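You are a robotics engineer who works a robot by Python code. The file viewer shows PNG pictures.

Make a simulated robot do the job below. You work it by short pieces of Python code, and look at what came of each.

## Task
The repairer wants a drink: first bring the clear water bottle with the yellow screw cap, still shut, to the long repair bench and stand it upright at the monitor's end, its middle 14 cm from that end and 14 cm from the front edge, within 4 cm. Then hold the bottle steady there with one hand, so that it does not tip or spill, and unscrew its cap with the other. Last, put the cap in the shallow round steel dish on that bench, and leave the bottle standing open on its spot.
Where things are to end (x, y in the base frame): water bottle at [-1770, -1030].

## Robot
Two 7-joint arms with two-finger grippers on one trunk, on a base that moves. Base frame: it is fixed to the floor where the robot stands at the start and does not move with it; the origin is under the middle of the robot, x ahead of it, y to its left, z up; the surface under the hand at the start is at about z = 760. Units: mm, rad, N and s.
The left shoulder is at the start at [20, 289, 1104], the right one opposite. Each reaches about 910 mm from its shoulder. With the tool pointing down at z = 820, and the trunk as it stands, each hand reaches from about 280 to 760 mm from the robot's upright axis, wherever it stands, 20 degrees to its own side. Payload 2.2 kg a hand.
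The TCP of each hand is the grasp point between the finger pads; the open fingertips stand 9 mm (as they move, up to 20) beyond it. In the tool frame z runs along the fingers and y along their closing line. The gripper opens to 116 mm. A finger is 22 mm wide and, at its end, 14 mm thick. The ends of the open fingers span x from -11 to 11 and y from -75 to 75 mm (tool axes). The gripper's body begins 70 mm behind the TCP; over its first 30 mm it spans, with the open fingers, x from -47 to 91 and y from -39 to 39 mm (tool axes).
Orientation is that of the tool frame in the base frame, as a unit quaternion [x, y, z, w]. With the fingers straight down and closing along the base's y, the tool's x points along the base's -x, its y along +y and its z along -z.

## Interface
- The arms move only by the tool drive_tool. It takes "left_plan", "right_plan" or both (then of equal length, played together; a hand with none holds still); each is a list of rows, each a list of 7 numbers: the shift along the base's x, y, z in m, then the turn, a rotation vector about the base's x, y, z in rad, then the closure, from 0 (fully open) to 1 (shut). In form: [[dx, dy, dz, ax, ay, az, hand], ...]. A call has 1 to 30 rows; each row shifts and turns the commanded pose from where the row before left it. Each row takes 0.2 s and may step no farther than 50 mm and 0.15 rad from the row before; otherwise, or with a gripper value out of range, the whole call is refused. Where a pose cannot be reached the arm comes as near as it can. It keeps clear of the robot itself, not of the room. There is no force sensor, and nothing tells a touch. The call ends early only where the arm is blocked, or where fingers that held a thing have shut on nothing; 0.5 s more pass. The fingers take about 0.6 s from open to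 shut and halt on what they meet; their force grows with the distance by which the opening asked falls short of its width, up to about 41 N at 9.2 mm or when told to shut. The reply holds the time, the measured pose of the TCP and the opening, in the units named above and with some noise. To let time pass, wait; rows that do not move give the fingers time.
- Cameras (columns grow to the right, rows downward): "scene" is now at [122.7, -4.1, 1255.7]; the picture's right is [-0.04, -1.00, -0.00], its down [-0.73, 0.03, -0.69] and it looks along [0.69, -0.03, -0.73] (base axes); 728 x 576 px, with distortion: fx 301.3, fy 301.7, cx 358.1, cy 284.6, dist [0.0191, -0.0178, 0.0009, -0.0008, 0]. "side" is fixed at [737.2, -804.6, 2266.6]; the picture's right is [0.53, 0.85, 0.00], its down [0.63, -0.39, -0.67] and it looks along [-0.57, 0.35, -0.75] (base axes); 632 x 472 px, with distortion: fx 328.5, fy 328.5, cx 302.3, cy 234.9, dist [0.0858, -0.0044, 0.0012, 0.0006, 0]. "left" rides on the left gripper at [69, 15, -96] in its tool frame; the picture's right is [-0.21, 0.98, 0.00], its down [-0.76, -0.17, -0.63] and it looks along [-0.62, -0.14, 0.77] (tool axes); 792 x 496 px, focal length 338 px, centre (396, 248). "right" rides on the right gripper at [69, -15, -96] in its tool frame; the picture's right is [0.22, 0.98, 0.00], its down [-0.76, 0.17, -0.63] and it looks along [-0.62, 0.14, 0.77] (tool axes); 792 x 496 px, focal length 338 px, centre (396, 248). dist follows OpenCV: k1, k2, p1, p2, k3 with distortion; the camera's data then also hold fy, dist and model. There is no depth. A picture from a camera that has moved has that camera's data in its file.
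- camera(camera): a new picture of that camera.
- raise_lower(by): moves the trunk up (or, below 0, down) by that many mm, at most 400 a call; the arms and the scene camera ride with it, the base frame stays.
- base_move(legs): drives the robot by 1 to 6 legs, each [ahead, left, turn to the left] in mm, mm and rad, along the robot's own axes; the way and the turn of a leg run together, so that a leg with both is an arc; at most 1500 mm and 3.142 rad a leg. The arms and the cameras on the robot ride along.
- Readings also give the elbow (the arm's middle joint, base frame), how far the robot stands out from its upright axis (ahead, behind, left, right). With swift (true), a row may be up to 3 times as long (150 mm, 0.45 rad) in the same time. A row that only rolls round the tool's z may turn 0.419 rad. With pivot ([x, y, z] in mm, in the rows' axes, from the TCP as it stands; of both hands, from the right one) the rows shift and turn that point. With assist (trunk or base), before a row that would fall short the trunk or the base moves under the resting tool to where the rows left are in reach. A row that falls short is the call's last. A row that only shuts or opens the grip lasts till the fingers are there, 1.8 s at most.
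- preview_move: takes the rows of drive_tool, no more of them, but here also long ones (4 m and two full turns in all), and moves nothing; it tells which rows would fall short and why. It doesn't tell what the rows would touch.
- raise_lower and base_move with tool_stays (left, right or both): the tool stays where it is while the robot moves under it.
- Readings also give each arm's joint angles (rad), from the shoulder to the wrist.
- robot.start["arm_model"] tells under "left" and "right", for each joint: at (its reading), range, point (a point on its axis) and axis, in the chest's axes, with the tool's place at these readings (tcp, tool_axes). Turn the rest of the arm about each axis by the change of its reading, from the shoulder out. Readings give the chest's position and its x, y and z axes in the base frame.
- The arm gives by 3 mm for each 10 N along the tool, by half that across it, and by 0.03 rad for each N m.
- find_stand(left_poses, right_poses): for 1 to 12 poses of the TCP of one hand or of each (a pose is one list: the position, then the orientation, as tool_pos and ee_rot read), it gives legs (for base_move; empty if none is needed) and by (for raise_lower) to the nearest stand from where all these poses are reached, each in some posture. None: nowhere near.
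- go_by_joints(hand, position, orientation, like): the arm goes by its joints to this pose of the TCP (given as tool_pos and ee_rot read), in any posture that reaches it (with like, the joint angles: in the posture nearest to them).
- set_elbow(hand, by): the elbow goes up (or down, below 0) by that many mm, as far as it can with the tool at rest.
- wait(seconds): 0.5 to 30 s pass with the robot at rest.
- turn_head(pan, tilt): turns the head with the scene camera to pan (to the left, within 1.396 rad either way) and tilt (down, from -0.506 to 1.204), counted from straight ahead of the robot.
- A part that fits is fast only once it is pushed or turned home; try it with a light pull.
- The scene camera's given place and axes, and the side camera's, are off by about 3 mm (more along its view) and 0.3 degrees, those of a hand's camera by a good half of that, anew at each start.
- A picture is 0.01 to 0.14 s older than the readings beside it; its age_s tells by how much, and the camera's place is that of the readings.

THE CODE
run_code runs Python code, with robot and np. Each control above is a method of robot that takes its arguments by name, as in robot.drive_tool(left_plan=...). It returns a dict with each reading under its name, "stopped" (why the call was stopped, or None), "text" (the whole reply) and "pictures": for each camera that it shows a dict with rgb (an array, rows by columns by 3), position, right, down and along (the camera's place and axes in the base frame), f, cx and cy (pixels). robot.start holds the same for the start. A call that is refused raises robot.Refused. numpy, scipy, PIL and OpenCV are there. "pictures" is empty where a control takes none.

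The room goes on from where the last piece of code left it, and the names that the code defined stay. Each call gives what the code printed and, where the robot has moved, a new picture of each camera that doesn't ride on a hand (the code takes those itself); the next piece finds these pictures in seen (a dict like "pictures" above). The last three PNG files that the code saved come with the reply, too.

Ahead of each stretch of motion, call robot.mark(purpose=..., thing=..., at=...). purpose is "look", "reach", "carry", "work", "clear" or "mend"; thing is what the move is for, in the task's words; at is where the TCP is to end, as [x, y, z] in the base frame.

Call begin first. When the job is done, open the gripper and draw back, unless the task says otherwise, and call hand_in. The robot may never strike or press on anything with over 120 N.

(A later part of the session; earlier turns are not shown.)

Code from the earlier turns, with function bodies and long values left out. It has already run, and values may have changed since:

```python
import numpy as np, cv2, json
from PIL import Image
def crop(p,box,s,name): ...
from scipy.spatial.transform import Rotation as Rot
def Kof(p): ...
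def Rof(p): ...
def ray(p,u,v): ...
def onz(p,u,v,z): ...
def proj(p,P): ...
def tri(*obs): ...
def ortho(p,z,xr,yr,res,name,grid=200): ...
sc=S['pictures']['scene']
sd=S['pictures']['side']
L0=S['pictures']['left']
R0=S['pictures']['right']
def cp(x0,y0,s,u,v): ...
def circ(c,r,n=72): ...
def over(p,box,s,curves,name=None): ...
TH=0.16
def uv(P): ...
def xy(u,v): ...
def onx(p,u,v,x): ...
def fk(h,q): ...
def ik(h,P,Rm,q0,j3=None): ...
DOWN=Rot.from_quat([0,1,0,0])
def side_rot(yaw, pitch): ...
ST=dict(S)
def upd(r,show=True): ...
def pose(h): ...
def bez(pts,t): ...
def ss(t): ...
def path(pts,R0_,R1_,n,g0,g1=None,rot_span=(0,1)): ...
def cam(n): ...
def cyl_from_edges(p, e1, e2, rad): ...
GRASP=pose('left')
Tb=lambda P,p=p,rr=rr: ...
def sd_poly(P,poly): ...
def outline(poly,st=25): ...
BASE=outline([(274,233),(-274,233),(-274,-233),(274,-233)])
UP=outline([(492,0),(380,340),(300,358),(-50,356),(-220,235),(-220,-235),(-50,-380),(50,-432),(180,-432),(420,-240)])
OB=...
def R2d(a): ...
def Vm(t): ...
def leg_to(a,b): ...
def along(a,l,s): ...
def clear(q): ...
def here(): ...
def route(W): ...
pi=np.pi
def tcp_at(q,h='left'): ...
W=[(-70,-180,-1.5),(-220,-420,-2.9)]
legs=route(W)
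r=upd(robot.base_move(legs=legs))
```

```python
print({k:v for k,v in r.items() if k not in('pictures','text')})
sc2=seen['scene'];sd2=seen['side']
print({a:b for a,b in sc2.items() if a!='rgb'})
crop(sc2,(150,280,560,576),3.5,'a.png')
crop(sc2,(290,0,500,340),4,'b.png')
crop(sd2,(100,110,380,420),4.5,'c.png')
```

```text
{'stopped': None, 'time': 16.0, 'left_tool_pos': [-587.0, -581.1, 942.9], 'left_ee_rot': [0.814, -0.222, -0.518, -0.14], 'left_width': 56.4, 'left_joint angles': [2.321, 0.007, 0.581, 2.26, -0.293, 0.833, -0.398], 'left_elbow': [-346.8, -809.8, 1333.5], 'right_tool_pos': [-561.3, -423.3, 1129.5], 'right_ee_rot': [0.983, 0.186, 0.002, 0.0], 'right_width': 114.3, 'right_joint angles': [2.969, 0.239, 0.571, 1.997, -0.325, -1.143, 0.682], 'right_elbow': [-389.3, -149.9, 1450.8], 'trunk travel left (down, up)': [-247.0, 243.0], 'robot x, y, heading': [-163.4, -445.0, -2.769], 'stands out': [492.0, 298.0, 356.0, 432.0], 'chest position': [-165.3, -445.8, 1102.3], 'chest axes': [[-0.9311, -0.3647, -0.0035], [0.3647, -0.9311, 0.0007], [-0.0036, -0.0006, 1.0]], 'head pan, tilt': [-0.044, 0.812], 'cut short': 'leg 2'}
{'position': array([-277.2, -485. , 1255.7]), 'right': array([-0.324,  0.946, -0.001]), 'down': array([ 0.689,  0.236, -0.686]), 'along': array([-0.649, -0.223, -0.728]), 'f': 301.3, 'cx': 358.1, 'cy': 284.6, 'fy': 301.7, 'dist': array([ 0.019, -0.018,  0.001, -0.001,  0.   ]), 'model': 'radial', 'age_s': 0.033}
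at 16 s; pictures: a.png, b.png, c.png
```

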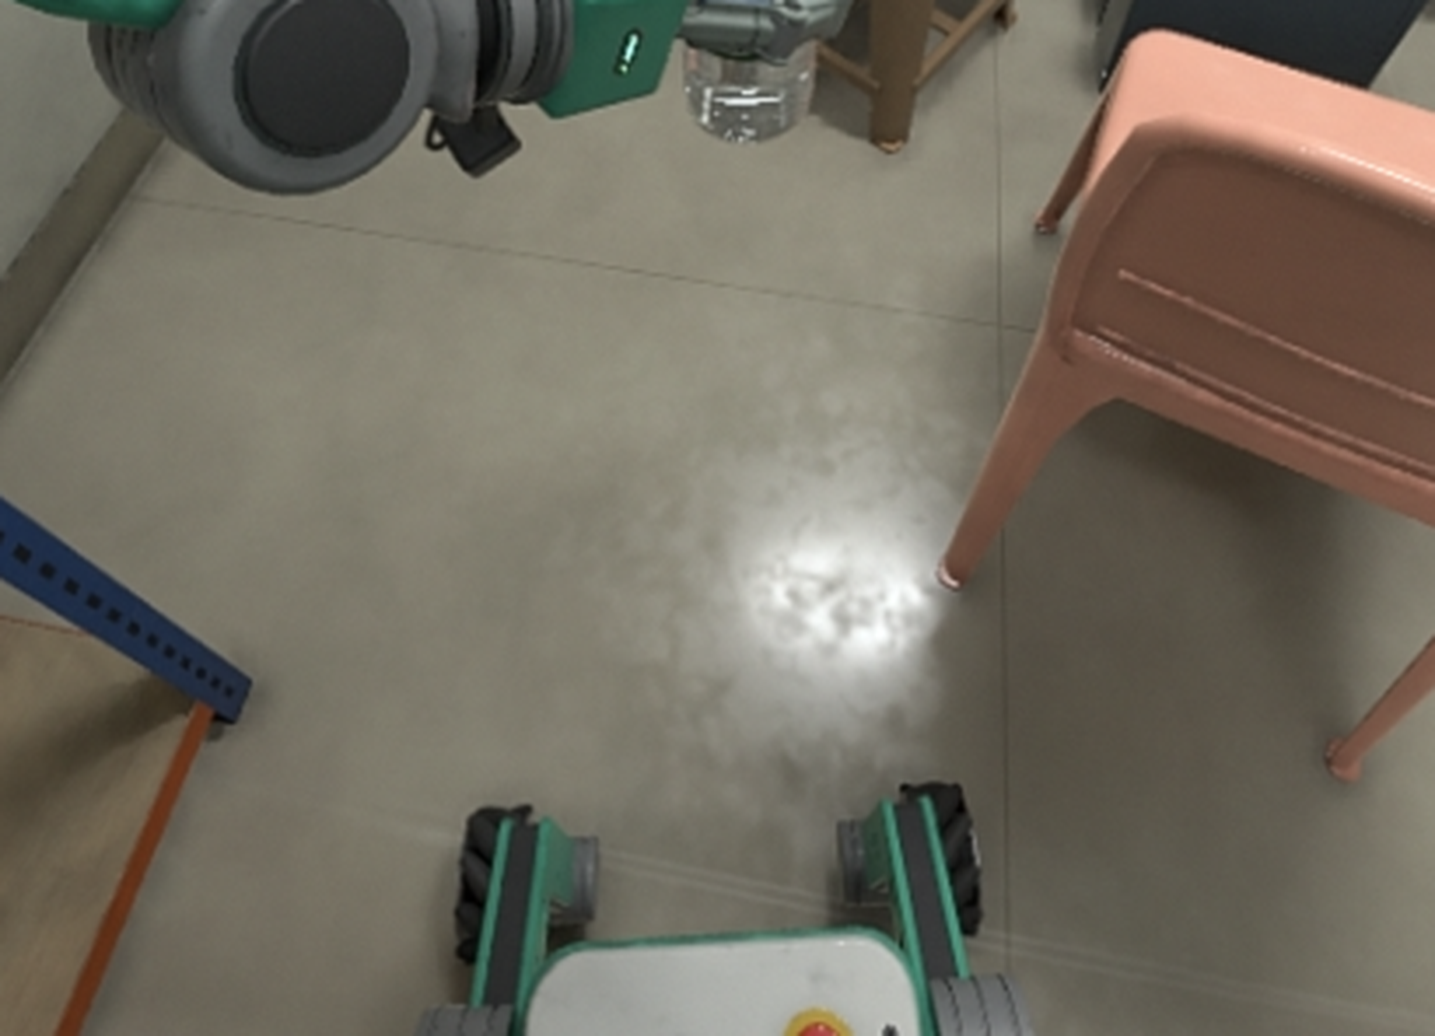

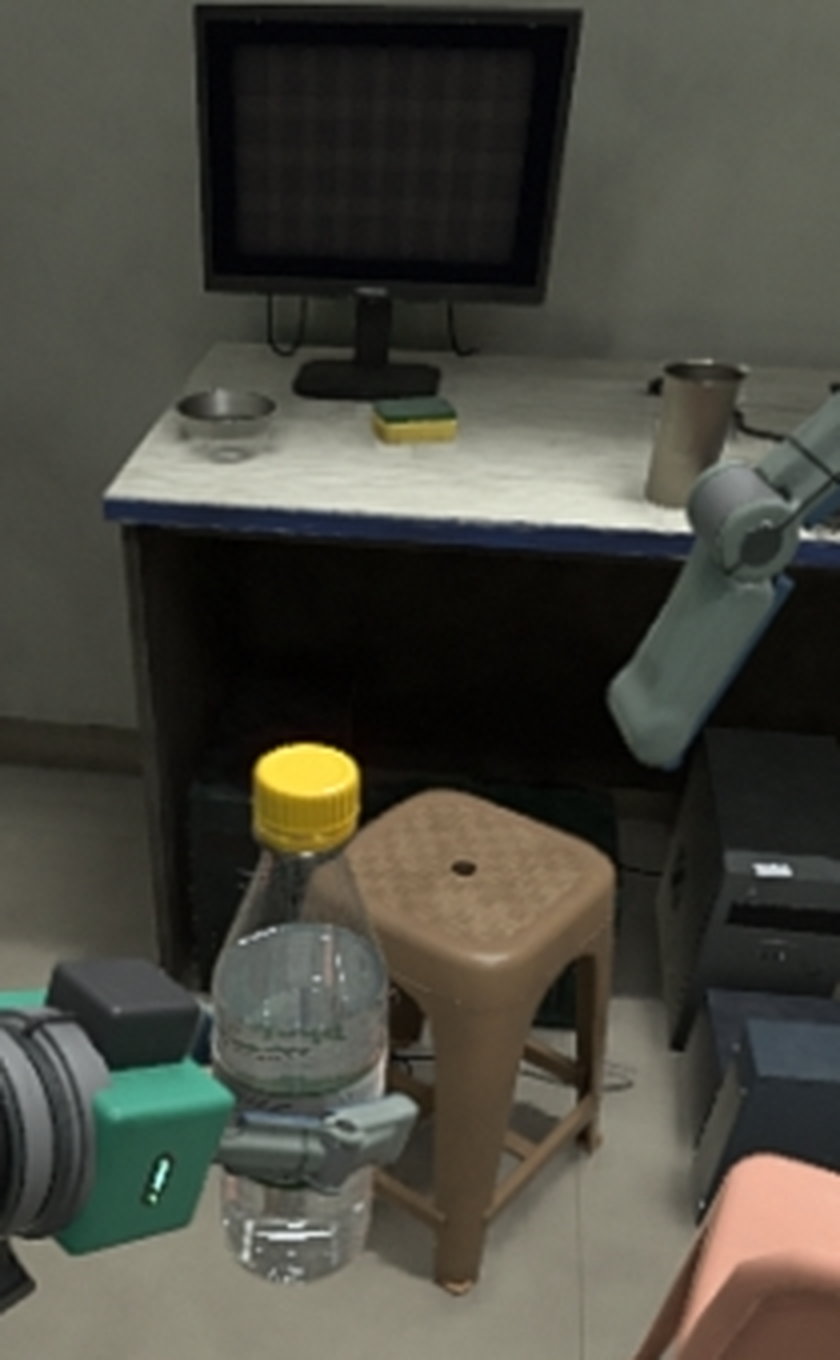

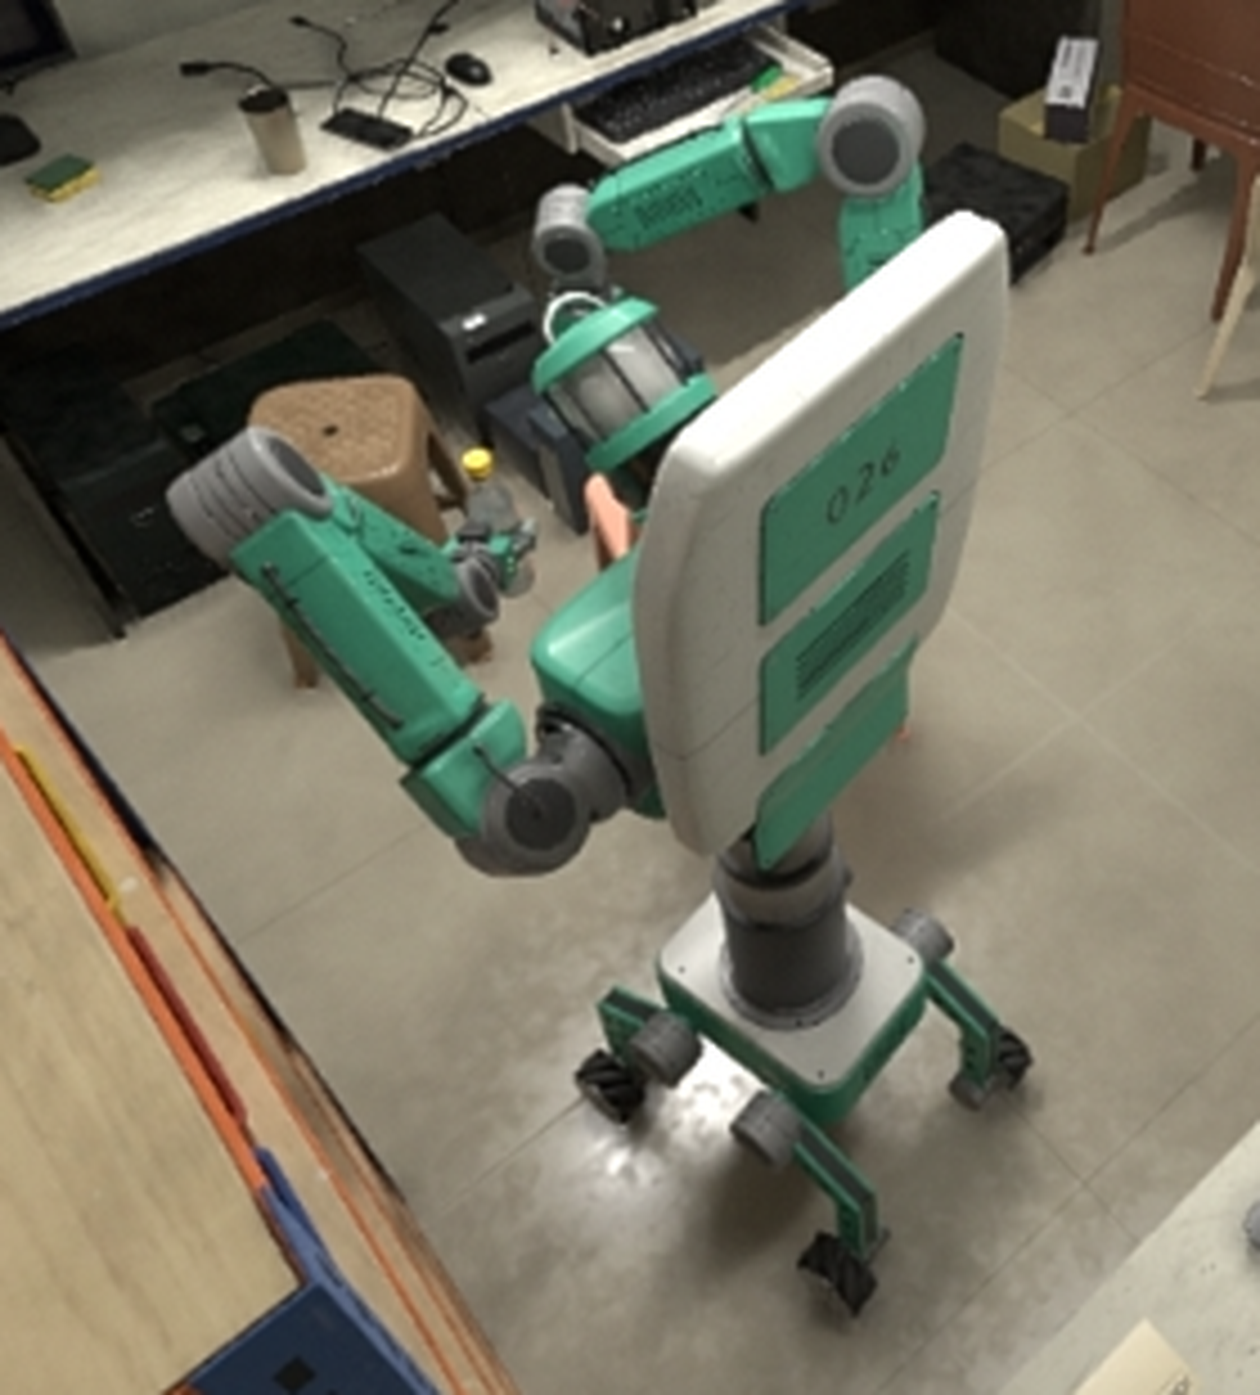

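```python
A=lambda u,v:cp(150,280,3.5,u,v); Bq=lambda u,v:cp(290,0,4,u,v); Sb=lambda u,v:cp(10,70,6,u,v)
for n,(u,v) in dict(post1=(252,681),post2=(236,724),chairL=(937,577),chairC=(950,580),chair2=(1345,762),chair3=(1043,228),stool=(890,147),stool2=(1005,20),wall1=(0,412),wall2=(160,145)).items():
    print(n,uv(onz(sc2,*A(u,v),0)))
for n,(u,v) in dict(wL=(456,900),wR=(981,880),wLf=(500,805),wRf=(935,783)).items():
    P=uv(onz(sc2,*A(u,v),65));a=here();print(n,R2d(-a[2])@(P-a[:2]))
for n,(a,b) in dict(corner=((104,497),(424,700)),back=((215,343),(246,454)),hole=((463,868),(980,813)),dish=((226,404),(424,546)),cup=((705,371),(891,375)),montl=((195,5),(105,205)),montr=((583,10),(535,97)),monbl=((204,290),(260,431)),sponge=((414,408),(618,470))).items():
    X,e=tri((sc2,*Bq(*a)),(sd,*Sb(*b)));print(n,X,uv(X),e)
print(uv([-1770,-1030]))
# post edge at shoulder height
for u,v in [(0,310),(100,386)]:
    o,d=ray(sc2,u,v)
    for vv in (-952,):
        t=(vv-uv(o)[1])/uv(d)[1];P=o+d*t;print(uv(P),P[2])
print(uv(onz(sd2,*cp(100,110,4.5,305,685),0)))
```

```text
post1 [-516.75  -960.085]
post2 [-479.337 -958.24 ]
chairL [-732.754 -272.344]
chairC [-732.166 -258.323]
chair2 [-632.798  128.955]
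chair3 [-1199.111  -144.529]
stool [-1300.615  -360.88 ]
stool2 [-1588.209  -193.118]
wall1 [ -726.791 -1392.235]
wall2 [-1124.899 -1414.654]
wL [205.806 229.765]
wR [ 199.638 -226.92 ]
wLf [271.233 198.793]
wRf [ 270.382 -198.688]
corner [-1597.645 -1144.185   757.149] [-1759.529  -875.037] [4.3, 4.3]
back [-2214.396 -1244.341   760.999] [-2384.358  -875.654] [3.2, 3.2]
hole [-1417.423  -657.444   488.344] [-1504.061  -423.226] [2.7, 2.7]
dish [-1849.521 -1089.528   790.48 ] [-1999.479  -780.949] [2.9, 2.9]
cup [-1777.439  -531.175   890.575] [-1839.362  -241.213] [1.9, 1.9]
montl [-2060.916 -1195.577  1138.18 ] [-2225.07   -851.965] [2.7, 2.7]
montr [-2131.559  -758.227  1140.03 ] [-2225.133  -408.946] [2.8, 2.8]
monbl [-2062.724 -1196.736   860.172] [-2227.04   -852.821] [1.3, 1.3]
sponge [-1899.84   -863.991   793.701] [-2013.223  -550.276] [2.6, 2.6]
[-1911.49   -734.851]
[-517.239 -952.   ] 939.9005105023425
[-516.235 -952.   ] 714.8723690108512
[-1454.895  -650.696]
at 16 s; pictures: none, as the robot has not moved
```

```python
OB['shelf']=([(-522,-950),(378,-950),(378,-1410),(-522,-1410)],1)
OB['chair']=([(-718,-282),(-610,135),(-1100,260),(-1215,-158)],0)
OB['bench']=([(-1758,-875),(-2400,-875),(-2400,2000),(-1758,2000)],0)
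OB['stool']=([(-1452,-672),(-1278,-362),(-1580,-172),(-1750,-482)],0)
BASE=outline([(274,230),(-298,230),(-298,-230),(274,-230)])
for h in (-2.85,-2.93,-3.0,-3.14):
    out=[]
    for u in range(-300,-1401,-100):
        best=max((min(clear(np.array([u,v,h])).values()),v) for v in range(-1050,-250,5))
        out.append(f'{best[0]:4.0f}@{best[1]}')
    print(h,' '.join(out))
W=[(-420,-502,-2.93),(-780,-600,-2.96),(-1030,-920,-pi),(-1390,-975,-pi)]
route(W)
W=[(-420,-505,-2.93),(-760,-595,-2.96),(-1090,-965,-pi)]
route(W)
C0=np.array([3,0,1103.])
for yaw in (-0.7,-0.9,-1.1):
  for j3 in (0.5,0.8,1.1):
    q,e=ik('left',np.array([515,-245,848])-C0,side_rot(yaw,0.44).as_matrix(),np.array(ST['left_joint angles']),j3)
    print(yaw,q,round(e,3),fk('left',q)[2][3]+C0)
for P in ([515,-245,965],[630,-190,775]):
    q,e=ik('right',np.array(P)-C0,DOWN.as_matrix(),np.array(ST['right_joint angles']),0.4);print(q,e,fk('right',q)[2][3]+C0)
```

```text
-2.85   88@-430   53@-485   54@-515   54@-545   56@-575   90@-640  118@-700  123@-845   79@-890   64@-905   49@-920   29@-930
-2.93   96@-440   52@-505   54@-525   53@-545   63@-580   98@-635  117@-675  129@-860   79@-910   66@-925   56@-935   42@-940
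-3.0  105@-450   51@-520   52@-535   51@-550   68@-585  103@-630  116@-660  134@-870   80@-925   67@-940   62@-945   54@-950
-3.14  127@-465   52@-540   39@-550   44@-555   78@-590  103@-615  113@-640  151@-895   92@-950   71@-975   71@-975   71@-975
[202.258  47.198  -0.001] {'shelf': 60, 'wall': 489, 'chair': 40, 'stool': 542, 'table': 292, 'bench': 1022, 'tabletop': 332}
[372.222  25.795  -0.03 ] {'shelf': 46, 'wall': 398, 'chair': 48, 'stool': 197, 'table': 481, 'bench': 667, 'tabletop': 520}
[278.367 296.421  -0.182] {'shelf': 37, 'wall': 126, 'chair': 72, 'stool': 138, 'table': 854, 'bench': 454, 'tabletop': 891}
[360.  55.   0.] {'shelf': 210, 'wall': 71, 'chair': 408, 'stool': 41, 'table': 1133, 'bench': 94, 'tabletop': 1172}
[202.889  50.13   -0.001] {'shelf': 57, 'wall': 486, 'chair': 42, 'stool': 542, 'table': 292, 'bench': 1022, 'tabletop': 332}
[351.044  21.855  -0.03 ] {'shelf': 45, 'wall': 403, 'chair': 51, 'stool': 214, 'table': 481, 'bench': 687, 'tabletop': 520}
[362.687 339.02   -0.182] {'shelf': 35, 'wall': 81, 'chair': 70, 'stool': 108, 'table': 834, 'bench': 394, 'tabletop': 871}
-0.7 [ 1.853 -0.401  0.713  1.462  0.043  0.686 -0.598] 0.144 [ 339.608  128.163 1173.521]
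-0.7 [ 1.811 -0.401  0.81   1.44   0.291  0.762 -0.884] 0.008 [ 340.899  126.144 1161.883]
-0.7 [ 1.555 -0.231  1.1    1.438  0.251  0.856 -1.321] 0.0 [ 366.856  178.648 1085.546]
-0.9 [ 1.882 -0.401  0.648  1.442 -0.233  0.573 -0.387] 0.093 [ 338.431  129.628 1181.813]
-0.9 [ 1.802 -0.331  0.8    1.443  0.047  0.586 -0.816] 0.0 [ 351.864  149.564 1161.109]
-0.9 [ 1.556 -0.16   1.1    1.443  0.17   0.621 -1.374] 0.0 [ 373.852  203.636 1085.942]
-1.1 [ 1.893 -0.401  0.587  1.393 -0.629  0.499 -0.071] 0.051 [ 338.533  131.06  1184.276]
-1.1 [ 1.775 -0.268  0.8    1.402 -0.325  0.397 -0.623] 0.0 [ 361.211  171.066 1153.955]
-1.1 [ 1.554 -0.112  1.1    1.402  0.093  0.36  -1.417] 0.0 [ 377.514  220.863 1084.896]
[ 2.448  0.281  0.4    1.729 -0.597 -0.91   0.55 ] 2.3641700137973313e-06 [ 266.09  -377.025 1358.291]
[ 1.856  0.045  0.4    1.094 -0.53  -0.864  0.441] 1.4919038488437473e-05 [ 376.399 -292.268 1180.335]
at 16 s; pictures: none, as the robot has not moved
```

```python
W=[(-400,-505,-2.93),(-820,-602,-2.96),(-1080,-950,-pi)]
legs=route(W)
robot.mark(purpose='carry',thing='water bottle',at=tcp_at(W[-1]))
r=upd(robot.base_move(legs=legs)); print(r['stopped'],here(),clear(here()))
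```

```text
[183.338  54.34   -0.001] {'shelf': 52, 'wall': 486, 'chair': 50, 'stool': 562, 'table': 292, 'bench': 1042, 'tabletop': 332}
[430.873  13.094  -0.03 ] {'shelf': 47, 'wall': 396, 'chair': 55, 'stool': 160, 'table': 461, 'bench': 627, 'tabletop': 500}
[290.882 323.436  -0.182] {'shelf': 64, 'wall': 96, 'chair': 67, 'stool': 109, 'table': 894, 'bench': 404, 'tabletop': 931}
time: 22.5
left_tool_pos: [-1350.0, -1159.5, 942.4]
left_ee_rot: [0.788, -0.303, -0.5, -0.192]
left_width: 56.4
left_joint angles: [2.32, 0.007, 0.579, 2.258, -0.293, 0.833, -0.398]
left_elbow: [-1157.6, -1433.9, 1331.7]
right_tool_pos: [-1293.6, -1011.6, 1128.8]
right_ee_rot: [0.997, 0.084, 0.001, 0.0]
right_width: 114.3
right_joint angles: [2.967, 0.239, 0.571, 1.997, -0.325, -1.143, 0.682]
right_elbow: [-1069.8, -778.1, 1451.2]
trunk travel left (down, up): [-247.0, 243.0]
robot x, y, heading: [-907.1, -1117.8, -2.973]
stands out: [492.0, 306.0, 356.0, 431.0]
chest position: [-909.5, -1113.4, 1103.9]
chest axes: [[-0.986, -0.1666, -0.0036], [0.1666, -0.986, 0.0006], [-0.0036, 0.0, 1.0]]
head pan, tilt: [-0.044, 0.812]
None [-1073.6    -959.005    -3.133] {'shelf': 251.63447525038214, 'wall': 84.43033965703648, 'chair': 448.42960035859977, 'stool': 118.39465065136072, 'table': 1180.066234883947, 'bench': 408.43406904461426, 'tabletop': 1218.9893246624267}
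at 22 s; pictures: scene, side
```

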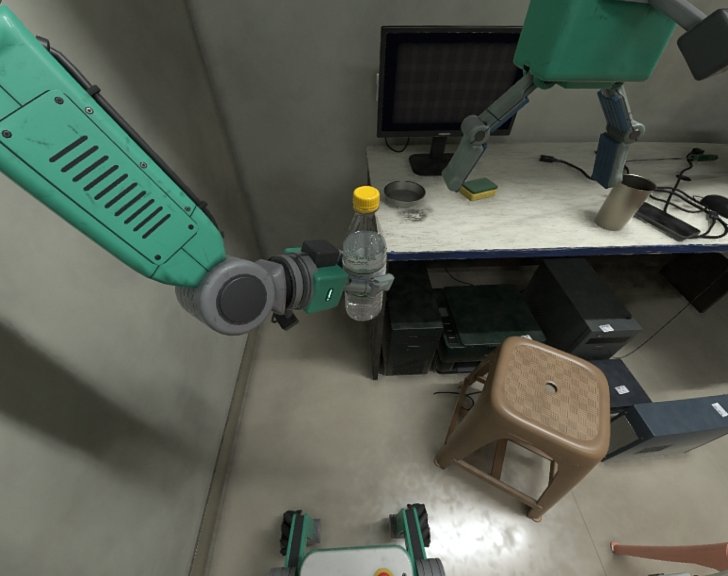

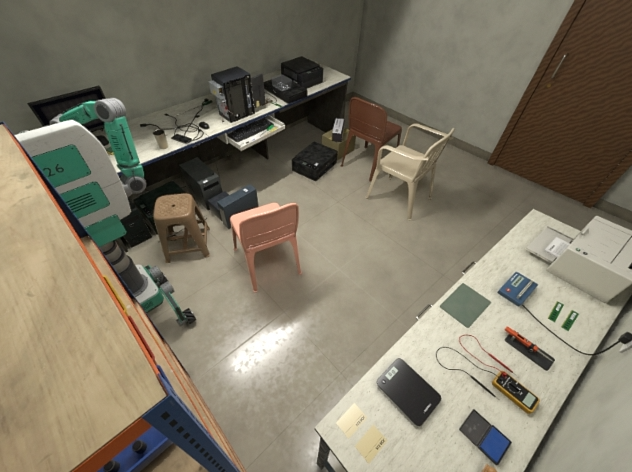

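```python
sc3=seen['scene'];sd3=seen['side']
for n,(u,v) in dict(stool=(434,462),wall1=(207,575),wall2=(259,335),benchleg=(374,379)).items(): print(n,uv(onz(sc3,u,v,0)))
over(sc3,(355,135,515,275),8,[circ([-1770,-1030,760],32.5)],'a.png')
R4=cam('right');L4=cam('left');Image.fromarray(np.vstack([L4['rgb'],R4['rgb']])).save('hands.png')
route([(-1385,-972,-pi)])
```

```text
stool [-1473.654  -663.078]
wall1 [-1197.665 -1405.568]
wall2 [-2053.16  -1411.097]
benchleg [-1802.598  -860.335]
[311.454  11.657  -0.009] {'shelf': 252, 'wall': 74, 'chair': 448, 'stool': 63, 'table': 1180, 'bench': 99, 'tabletop': 1219}
at 22 s; pictures: a.png, hands.png
```

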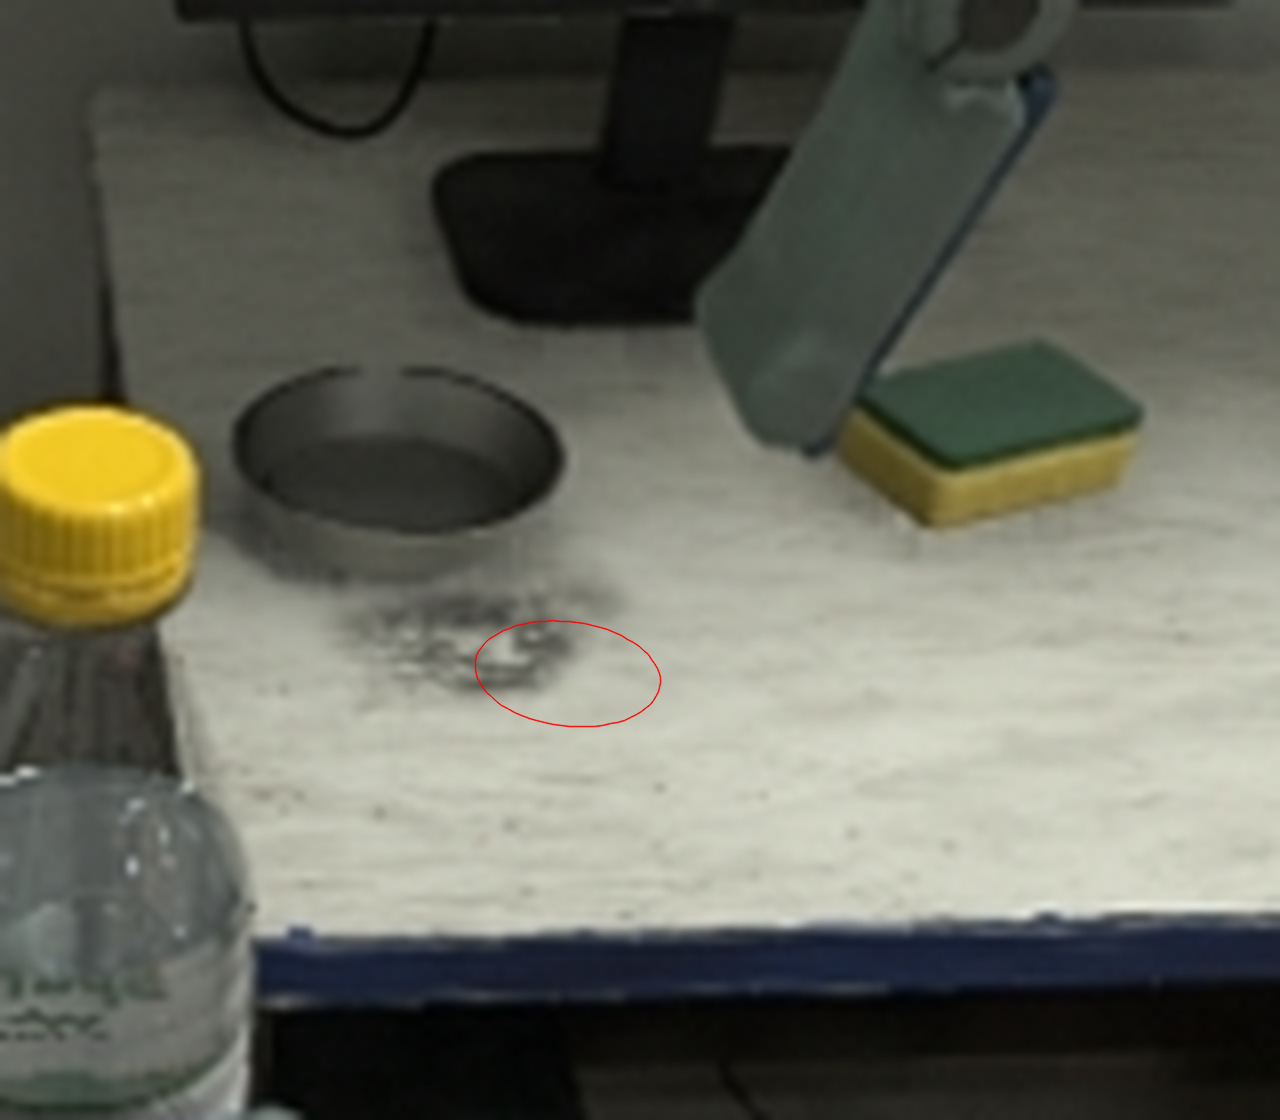

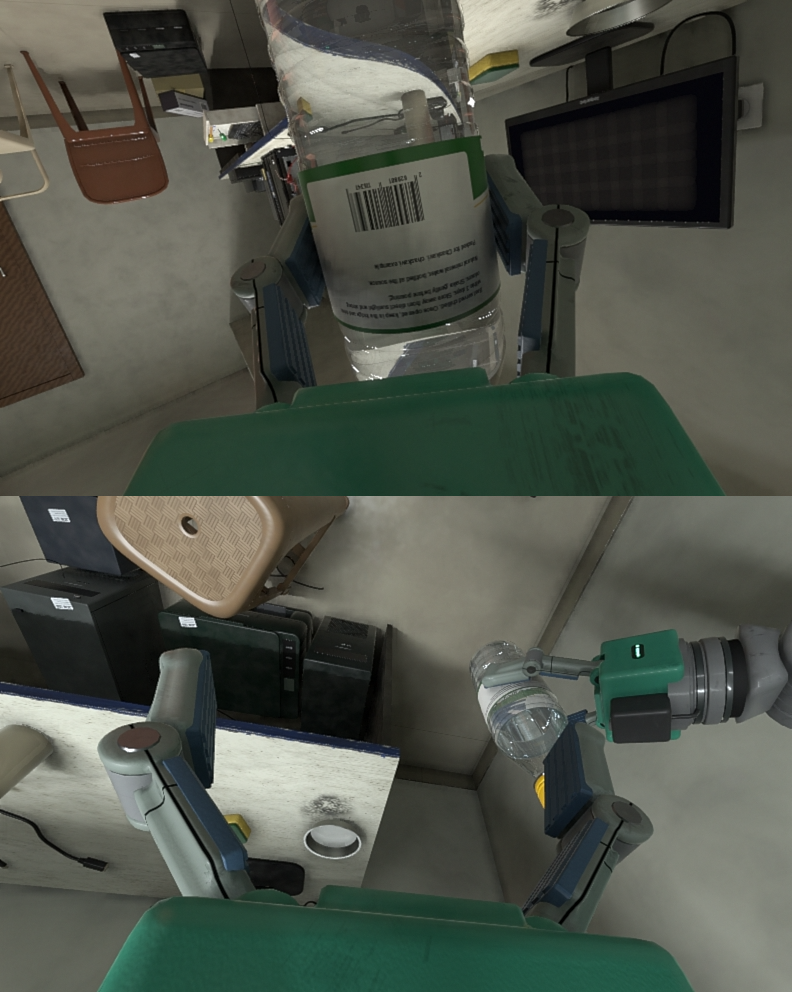

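```python
W=[(-1390,-972,-pi)]
legs=route(W)
robot.mark(purpose='carry',thing='water bottle',at=tcp_at(W[-1]))
r=upd(robot.base_move(legs=legs)); print(r['stopped'],here(),clear(here()))
R5=cam('right');L5=cam('left');crop(R5,(0,0,792,496),2,'r.png');crop(L5,(0,0,792,496),1.5,'l.png')
```

```text
[316.454  11.635  -0.009] {'shelf': 252, 'wall': 74, 'chair': 448, 'stool': 63, 'table': 1180, 'bench': 94, 'tabletop': 1219}
time: 24.8
left_tool_pos: [-1668.3, -1219.0, 943.7]
left_ee_rot: [0.786, -0.308, -0.5, -0.194]
left_width: 56.4
left_joint angles: [2.323, 0.007, 0.581, 2.262, -0.291, 0.834, -0.4]
left_elbow: [-1483.1, -1492.9, 1334.3]
right_tool_pos: [-1609.4, -1071.6, 1131.0]
right_ee_rot: [0.997, 0.079, 0.0, 0.002]
right_width: 114.3
right_joint angles: [2.971, 0.241, 0.571, 1.998, -0.325, -1.143, 0.684]
right_elbow: [-1384.2, -838.9, 1450.8]
trunk travel left (down, up): [-247.0, 243.0]
robot x, y, heading: [-1223.5, -1177.4, -2.988]
stands out: [490.0, 310.0, 356.0, 432.0]
chest position: [-1228.4, -1177.9, 1102.4]
chest axes: [[-0.9879, -0.1552, -0.0026], [0.1552, -0.9879, 0.0005], [-0.0027, 0.0001, 1.0]]
head pan, tilt: [-0.044, 0.812]
None [-1395.454  -967.436    -3.148] {'shelf': 575.3823926321502, 'wall': 80.25136482028347, 'chair': 535.2483281469512, 'stool': 65.58990321958149, 'table': 1498.6521610397792, 'bench': 89.2498454666943, 'tabletop': 1537.642550626886}
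at 25 s; pictures: scene, side, r.png, l.png
```

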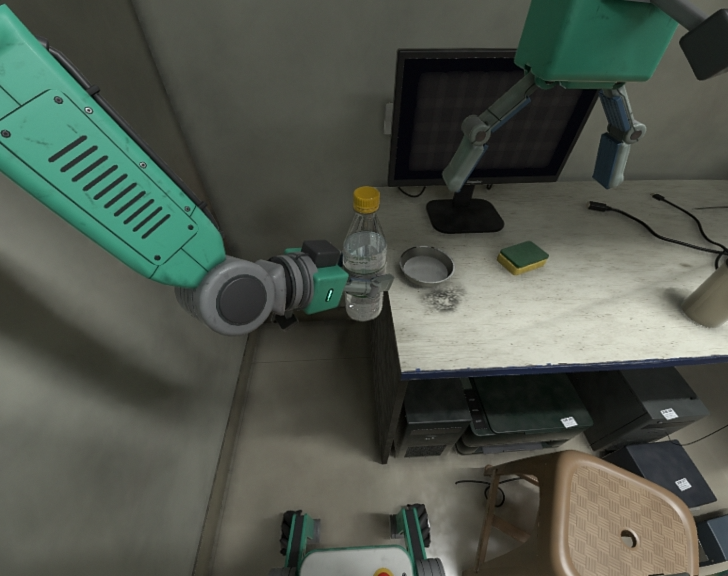

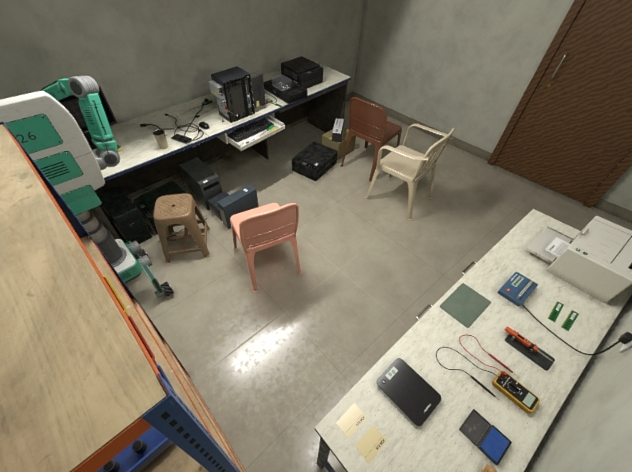

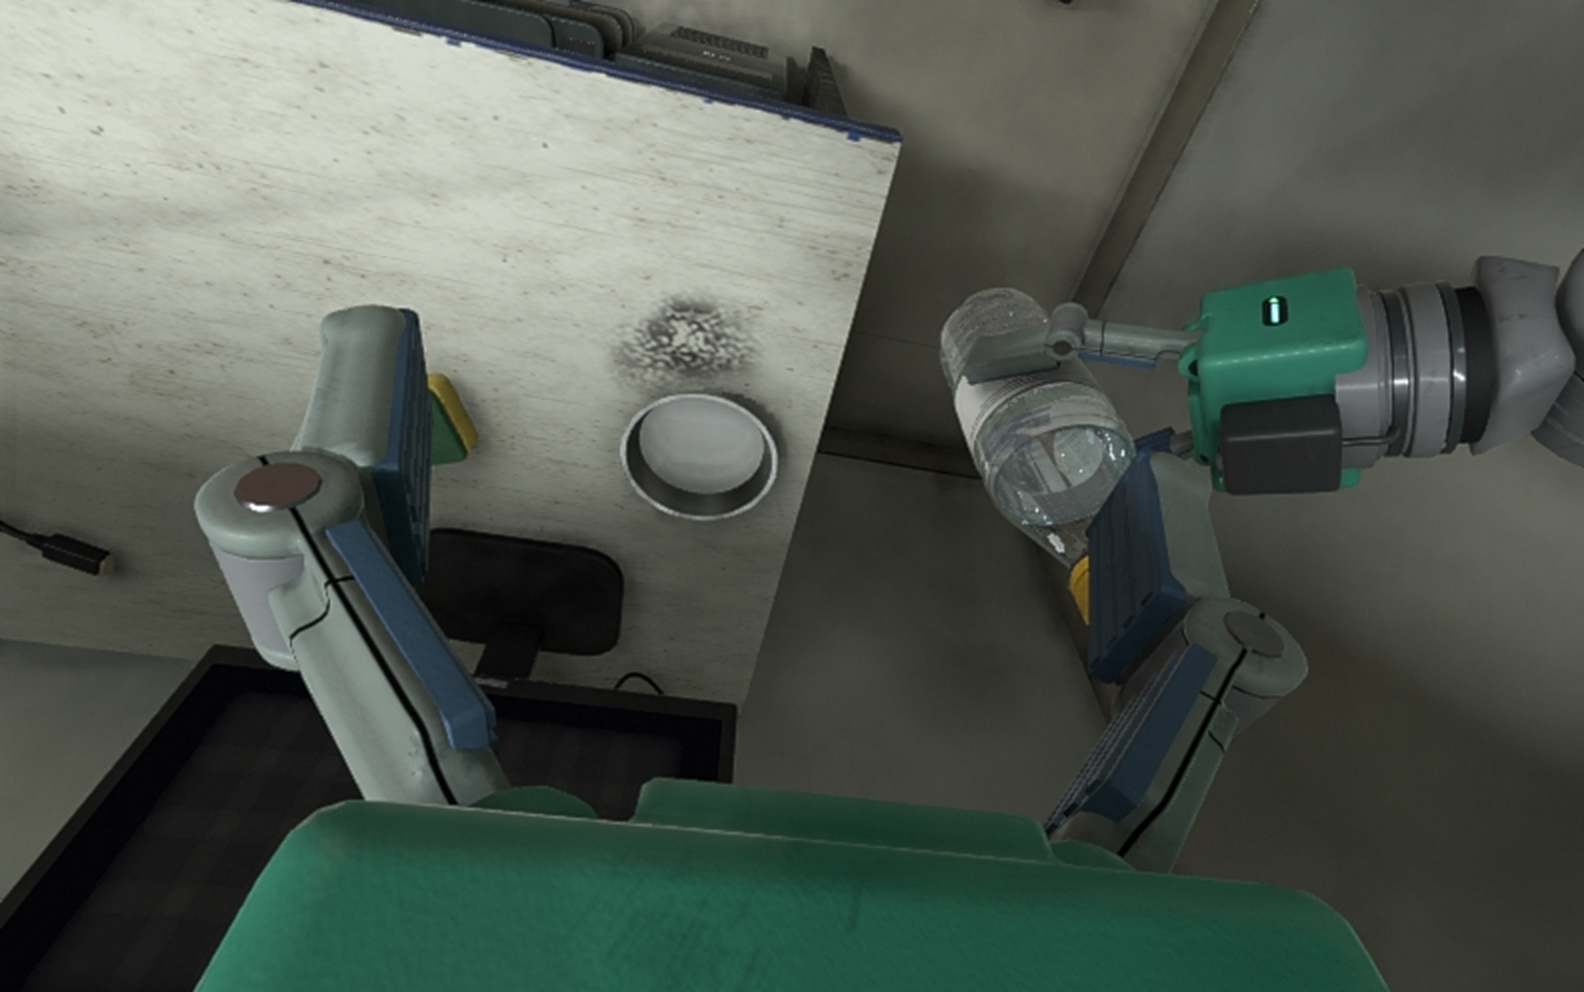

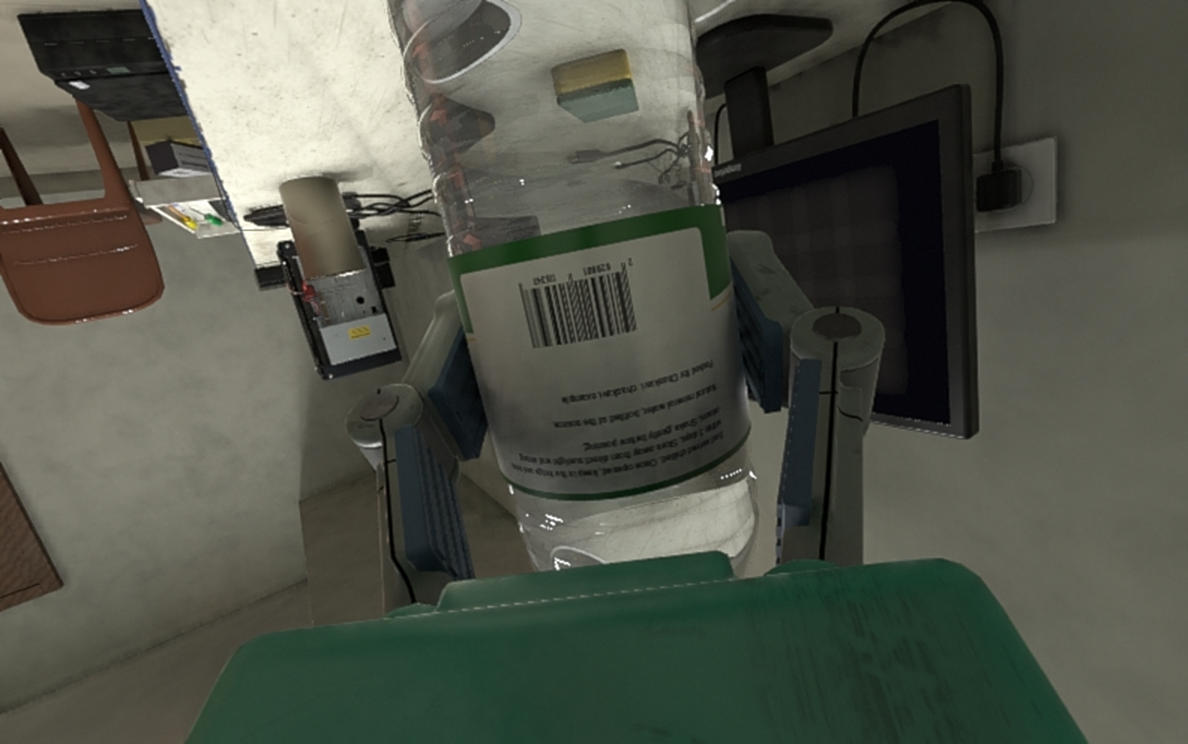

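```python
sc4=seen['scene']
def patch(p,c,z,half,res=1.0):
    a=np.arange(-half[0],half[0],res);b=np.arange(-half[1],half[1],res)
    U,V=np.meshgrid(a,b,indexing='ij');X=xy(c[0]+U,c[1]+V)
    q=proj(p,np.stack([X[0],X[1],np.full_like(U,z)],-1).reshape(-1,3)).astype('f4').reshape(*U.shape,2)
    return cv2.remap(p['rgb'],q[...,0],q[...,1],cv2.INTER_CUBIC)
def hp(im):
    g=im.astype('f4').mean(2);return cv2.GaussianBlur(g,(0,0),1.5)-cv2.GaussianBlur(g,(0,0),8)
def height(p1,p2,c,half,z=760,m=20):
    a=hp(patch(p1,c,z,half));b=hp(patch(p2,c,z,(half[0]+m,half[1]+m)))
    M=cv2.matchTemplate(b,a,cv2.TM_CCOEFF_NORMED);i,j=np.unravel_index(M.argmax(),M.shape)
    if min(i,j)==0 or max(i,j)==2*m: return None
    f=lambda l,c_,r:0.5*(l-r)/(l-2*c_+r)
    d=np.array([i-m+f(*M[i-1:i+2,j]),j-m+f(*M[i,j-1:j+2])])
    X,e=tri((p1,*proj(p1,[*xy(*c),z])[0]),(p2,*proj(p2,[*xy(*(np.array(c)+d)),z])[0]))
    return round(float(M.max()),2),d,round(X[2],1),e
print('table',height(sc,R0,(560,-420),(90,35)),height(sc,R0,(450,40),(40,70)),height(L0,R0,(700,-80),(70,30)),height(L0,sc,(600,170),(70,40)),sep='\n')
print('bench',height(sc4,R5,(-1880,-760),(70,80)),height(sc4,R5,(-1850,-580),(60,80)),height(R4,R5,(-1880,-760),(70,80)),height(sc3,sc4,(-1880,-760),(70,80)),height(sc3,R5,(-1880,-760),(70,80)),sep='\n')
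for z in (760,):
    print(uv(onz(R5,901/2-.5,143/2-.5,z)),uv(onz(sc4,400.5,372,z)))
Image.fromarray(np.hstack([patch(sc4,(-1950,-750),760,(230,160),.5),patch(R5,(-1950,-750),760,(230,160),.5)])).save('a.png')
crop(sc4,(385,230,485,390),8,'b.png')
```

```text
table
(0.85, array([ 1.433, -4.15 ]), np.float64(749.8), [0.6, 0.6])
(0.93, array([ 0.242, -4.768]), np.float64(751.8), [1.0, 1.0])
(0.88, array([ 2.562, -3.556]), np.float64(758.3), [2.0, 2.0])
(0.41, array([2.953, 2.707]), np.float64(764.0), [0.9, 0.9])
bench
(0.95, array([0.291, 2.809]), np.float64(755.4), [1.0, 1.0])
(0.93, array([-0.549,  3.077]), np.float64(754.6), [0.9, 0.9])
(0.94, array([0.822, 1.337]), np.float64(761.2), [0.7, 0.7])
(0.91, array([-0.797,  1.037]), np.float64(759.7), [0.5, 0.5])
(0.85, array([-0.411,  3.738]), np.float64(758.4), [1.7, 1.7])
[-1770.252  -871.554] [-1770.064  -876.175]
at 25 s; pictures: a.png, b.png
```

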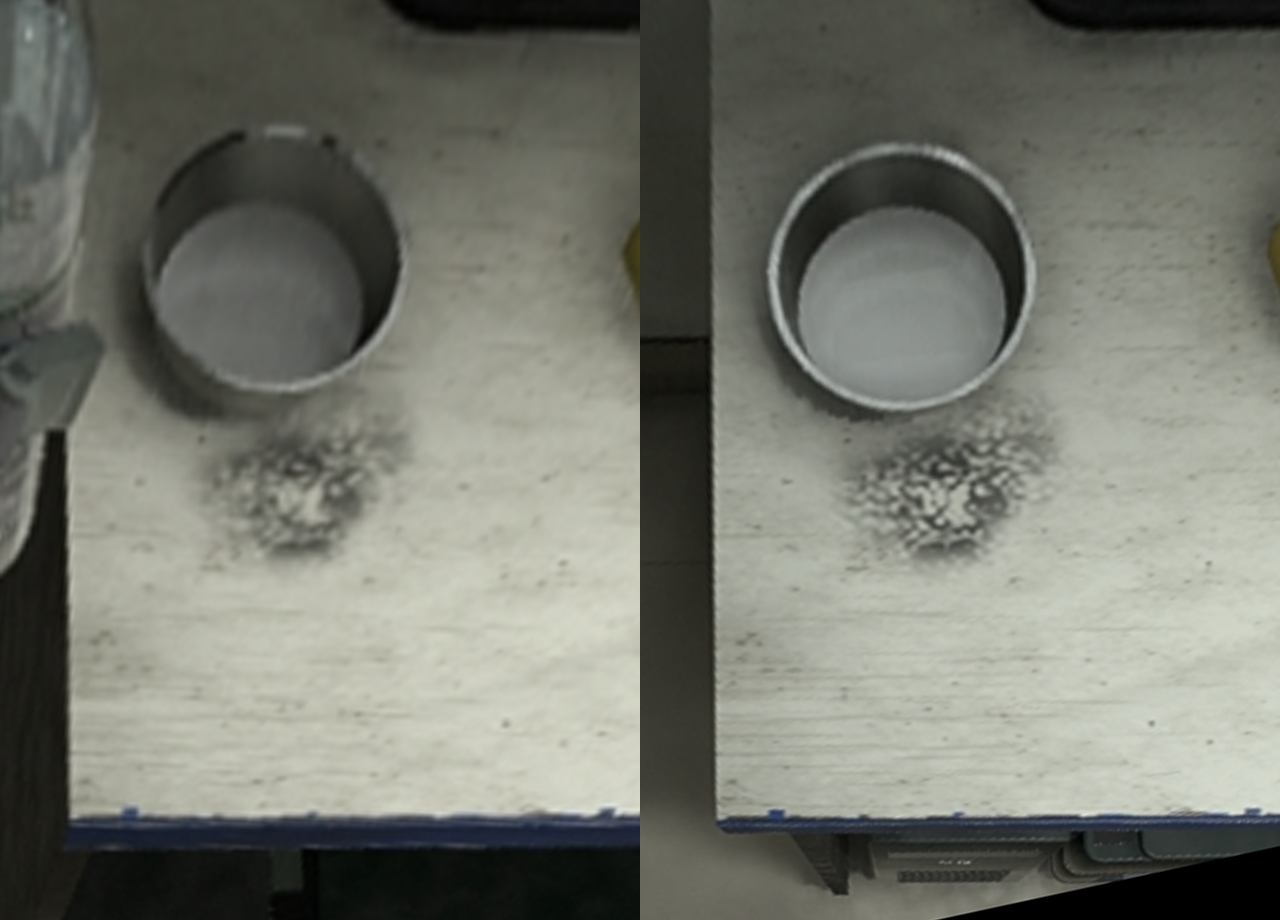

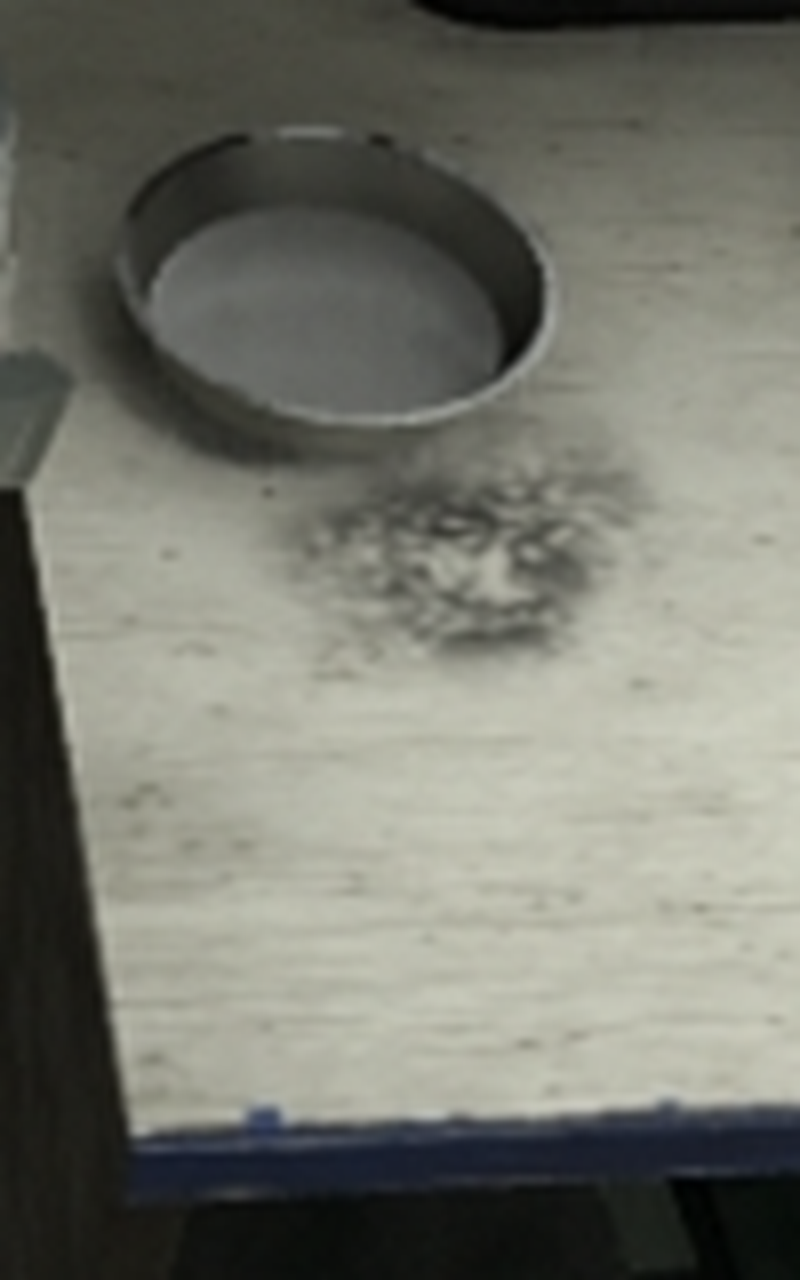

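```python
p,rr=pose('left')
dR=rr*GRASP[1].inv(); print('bottle axis',dR.apply([0,0,1]))
yaw=dR.as_euler('zyx')[0]; RP=Rot.from_euler('z',yaw-0.05)*GRASP[1]
off=(RP*GRASP[1].inv()).apply(np.array([472,-53.5,847.4])-GRASP[0])
SPOT=xy(-1908,-733); PL=np.array([*SPOT,847.0])-off*[1,1,0]
print(SPOT,PL)
ctrl=[p,p+(PL-p)*[.6,.6,0.05],PL+[0,0,75],PL+[0,0,25],PL]
rowsL=path(ctrl,rr,RP,16,1.,rot_span=(0,.7))
for t in np.linspace(0,1,9): print(bez(ctrl,ss(t))-PL)
print(robot.preview_move(left_plan=rowsL)['text'])
```

```text
bottle axis [0.007 0.004 1.   ]
[-1766.849 -1027.617] [-1765.983 -1026.317   847.   ]
max step 0.0307 0.007
[  97.683 -192.683   96.7  ]
[  87.832 -173.251   95.729]
[  64.177 -126.591   91.641]
[ 37.128 -73.236  81.475]
[ 15.873 -31.311  63.385]
[ 4.363 -8.607 40.086]
[ 0.561 -1.107 18.447]
[ 0.012 -0.024  4.556]
[0. 0. 0.]
every row is in reach
at 25 s; pictures: scene, side
```

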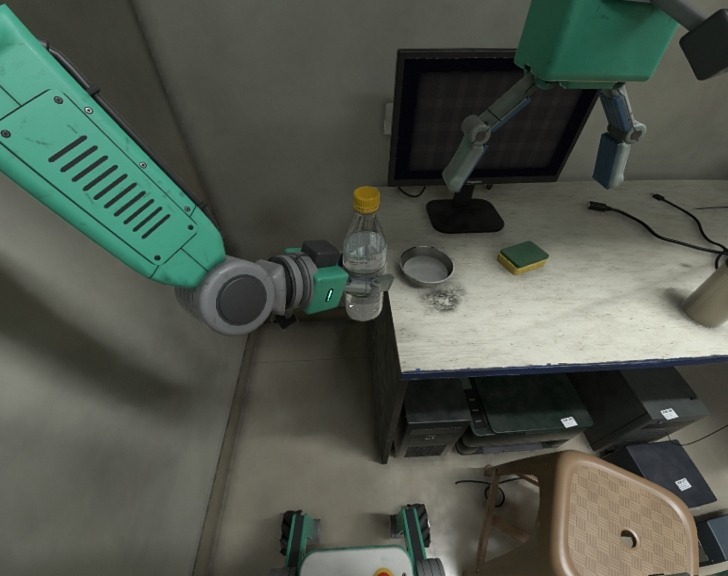

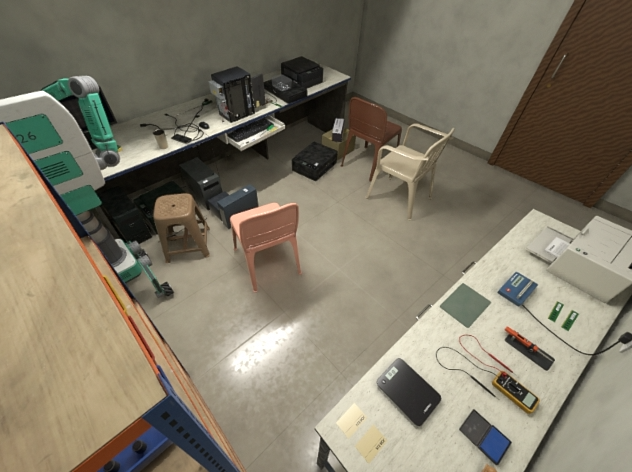

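```python
robot.mark(purpose='carry',thing='water bottle',at=[float(x) for x in PL])
r=upd(robot.drive_tool(left_plan=rowsL)); print(r['stopped'])
p,rr=pose('left');dR=rr*GRASP[1].inv(); print('bottle axis',dR.apply([0,0,1]),p-PL)
R6=cam('right');L6=cam('left');sc5=cam('scene')
Image.fromarray(np.vstack([L6['rgb'],R6['rgb']])).save('hands.png')
cs3=[circ([*SPOT,974],15.5),circ([*SPOT,765],32)]
over(sc5,(385,195,535,345),7,cs3,'a.png');
```

```text
time: 28.2
left_tool_pos: [-1766.5, -1026.8, 848.1]
left_ee_rot: [0.781, -0.325, -0.491, -0.208]
left_width: 56.4
left_joint angles: [1.82, -0.279, 0.808, 1.506, -0.035, 0.569, -0.787]
left_elbow: [-1554.3, -1397.8, 1166.5]
right_tool_pos: [-1610.1, -1070.5, 1129.3]
right_ee_rot: [0.997, 0.079, 0.001, 0.002]
right_width: 114.3
right_joint angles: [2.969, 0.237, 0.572, 1.997, -0.323, -1.145, 0.684]
right_elbow: [-1388.0, -838.6, 1452.1]
left joints allow a turn about the tool's z of: [0.349, -4.014]
trunk travel left (down, up): [-247.0, 243.0]
robot x, y, heading: [-1223.2, -1177.3, -2.988]
stands out: [558.0, 311.0, 357.0, 433.0]
chest position: [-1227.9, -1177.3, 1101.5]
chest axes: [[-0.9879, -0.1552, -0.0035], [0.1552, -0.9879, 0.002], [-0.0037, 0.0014, 1.0]]
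head pan, tilt: [-0.044, 0.812]
None
bottle axis [-0.004  0.003  1.   ] [-0.517 -0.483  1.1  ]
at 28 s; pictures: scene, side, hands.png, a.png
```

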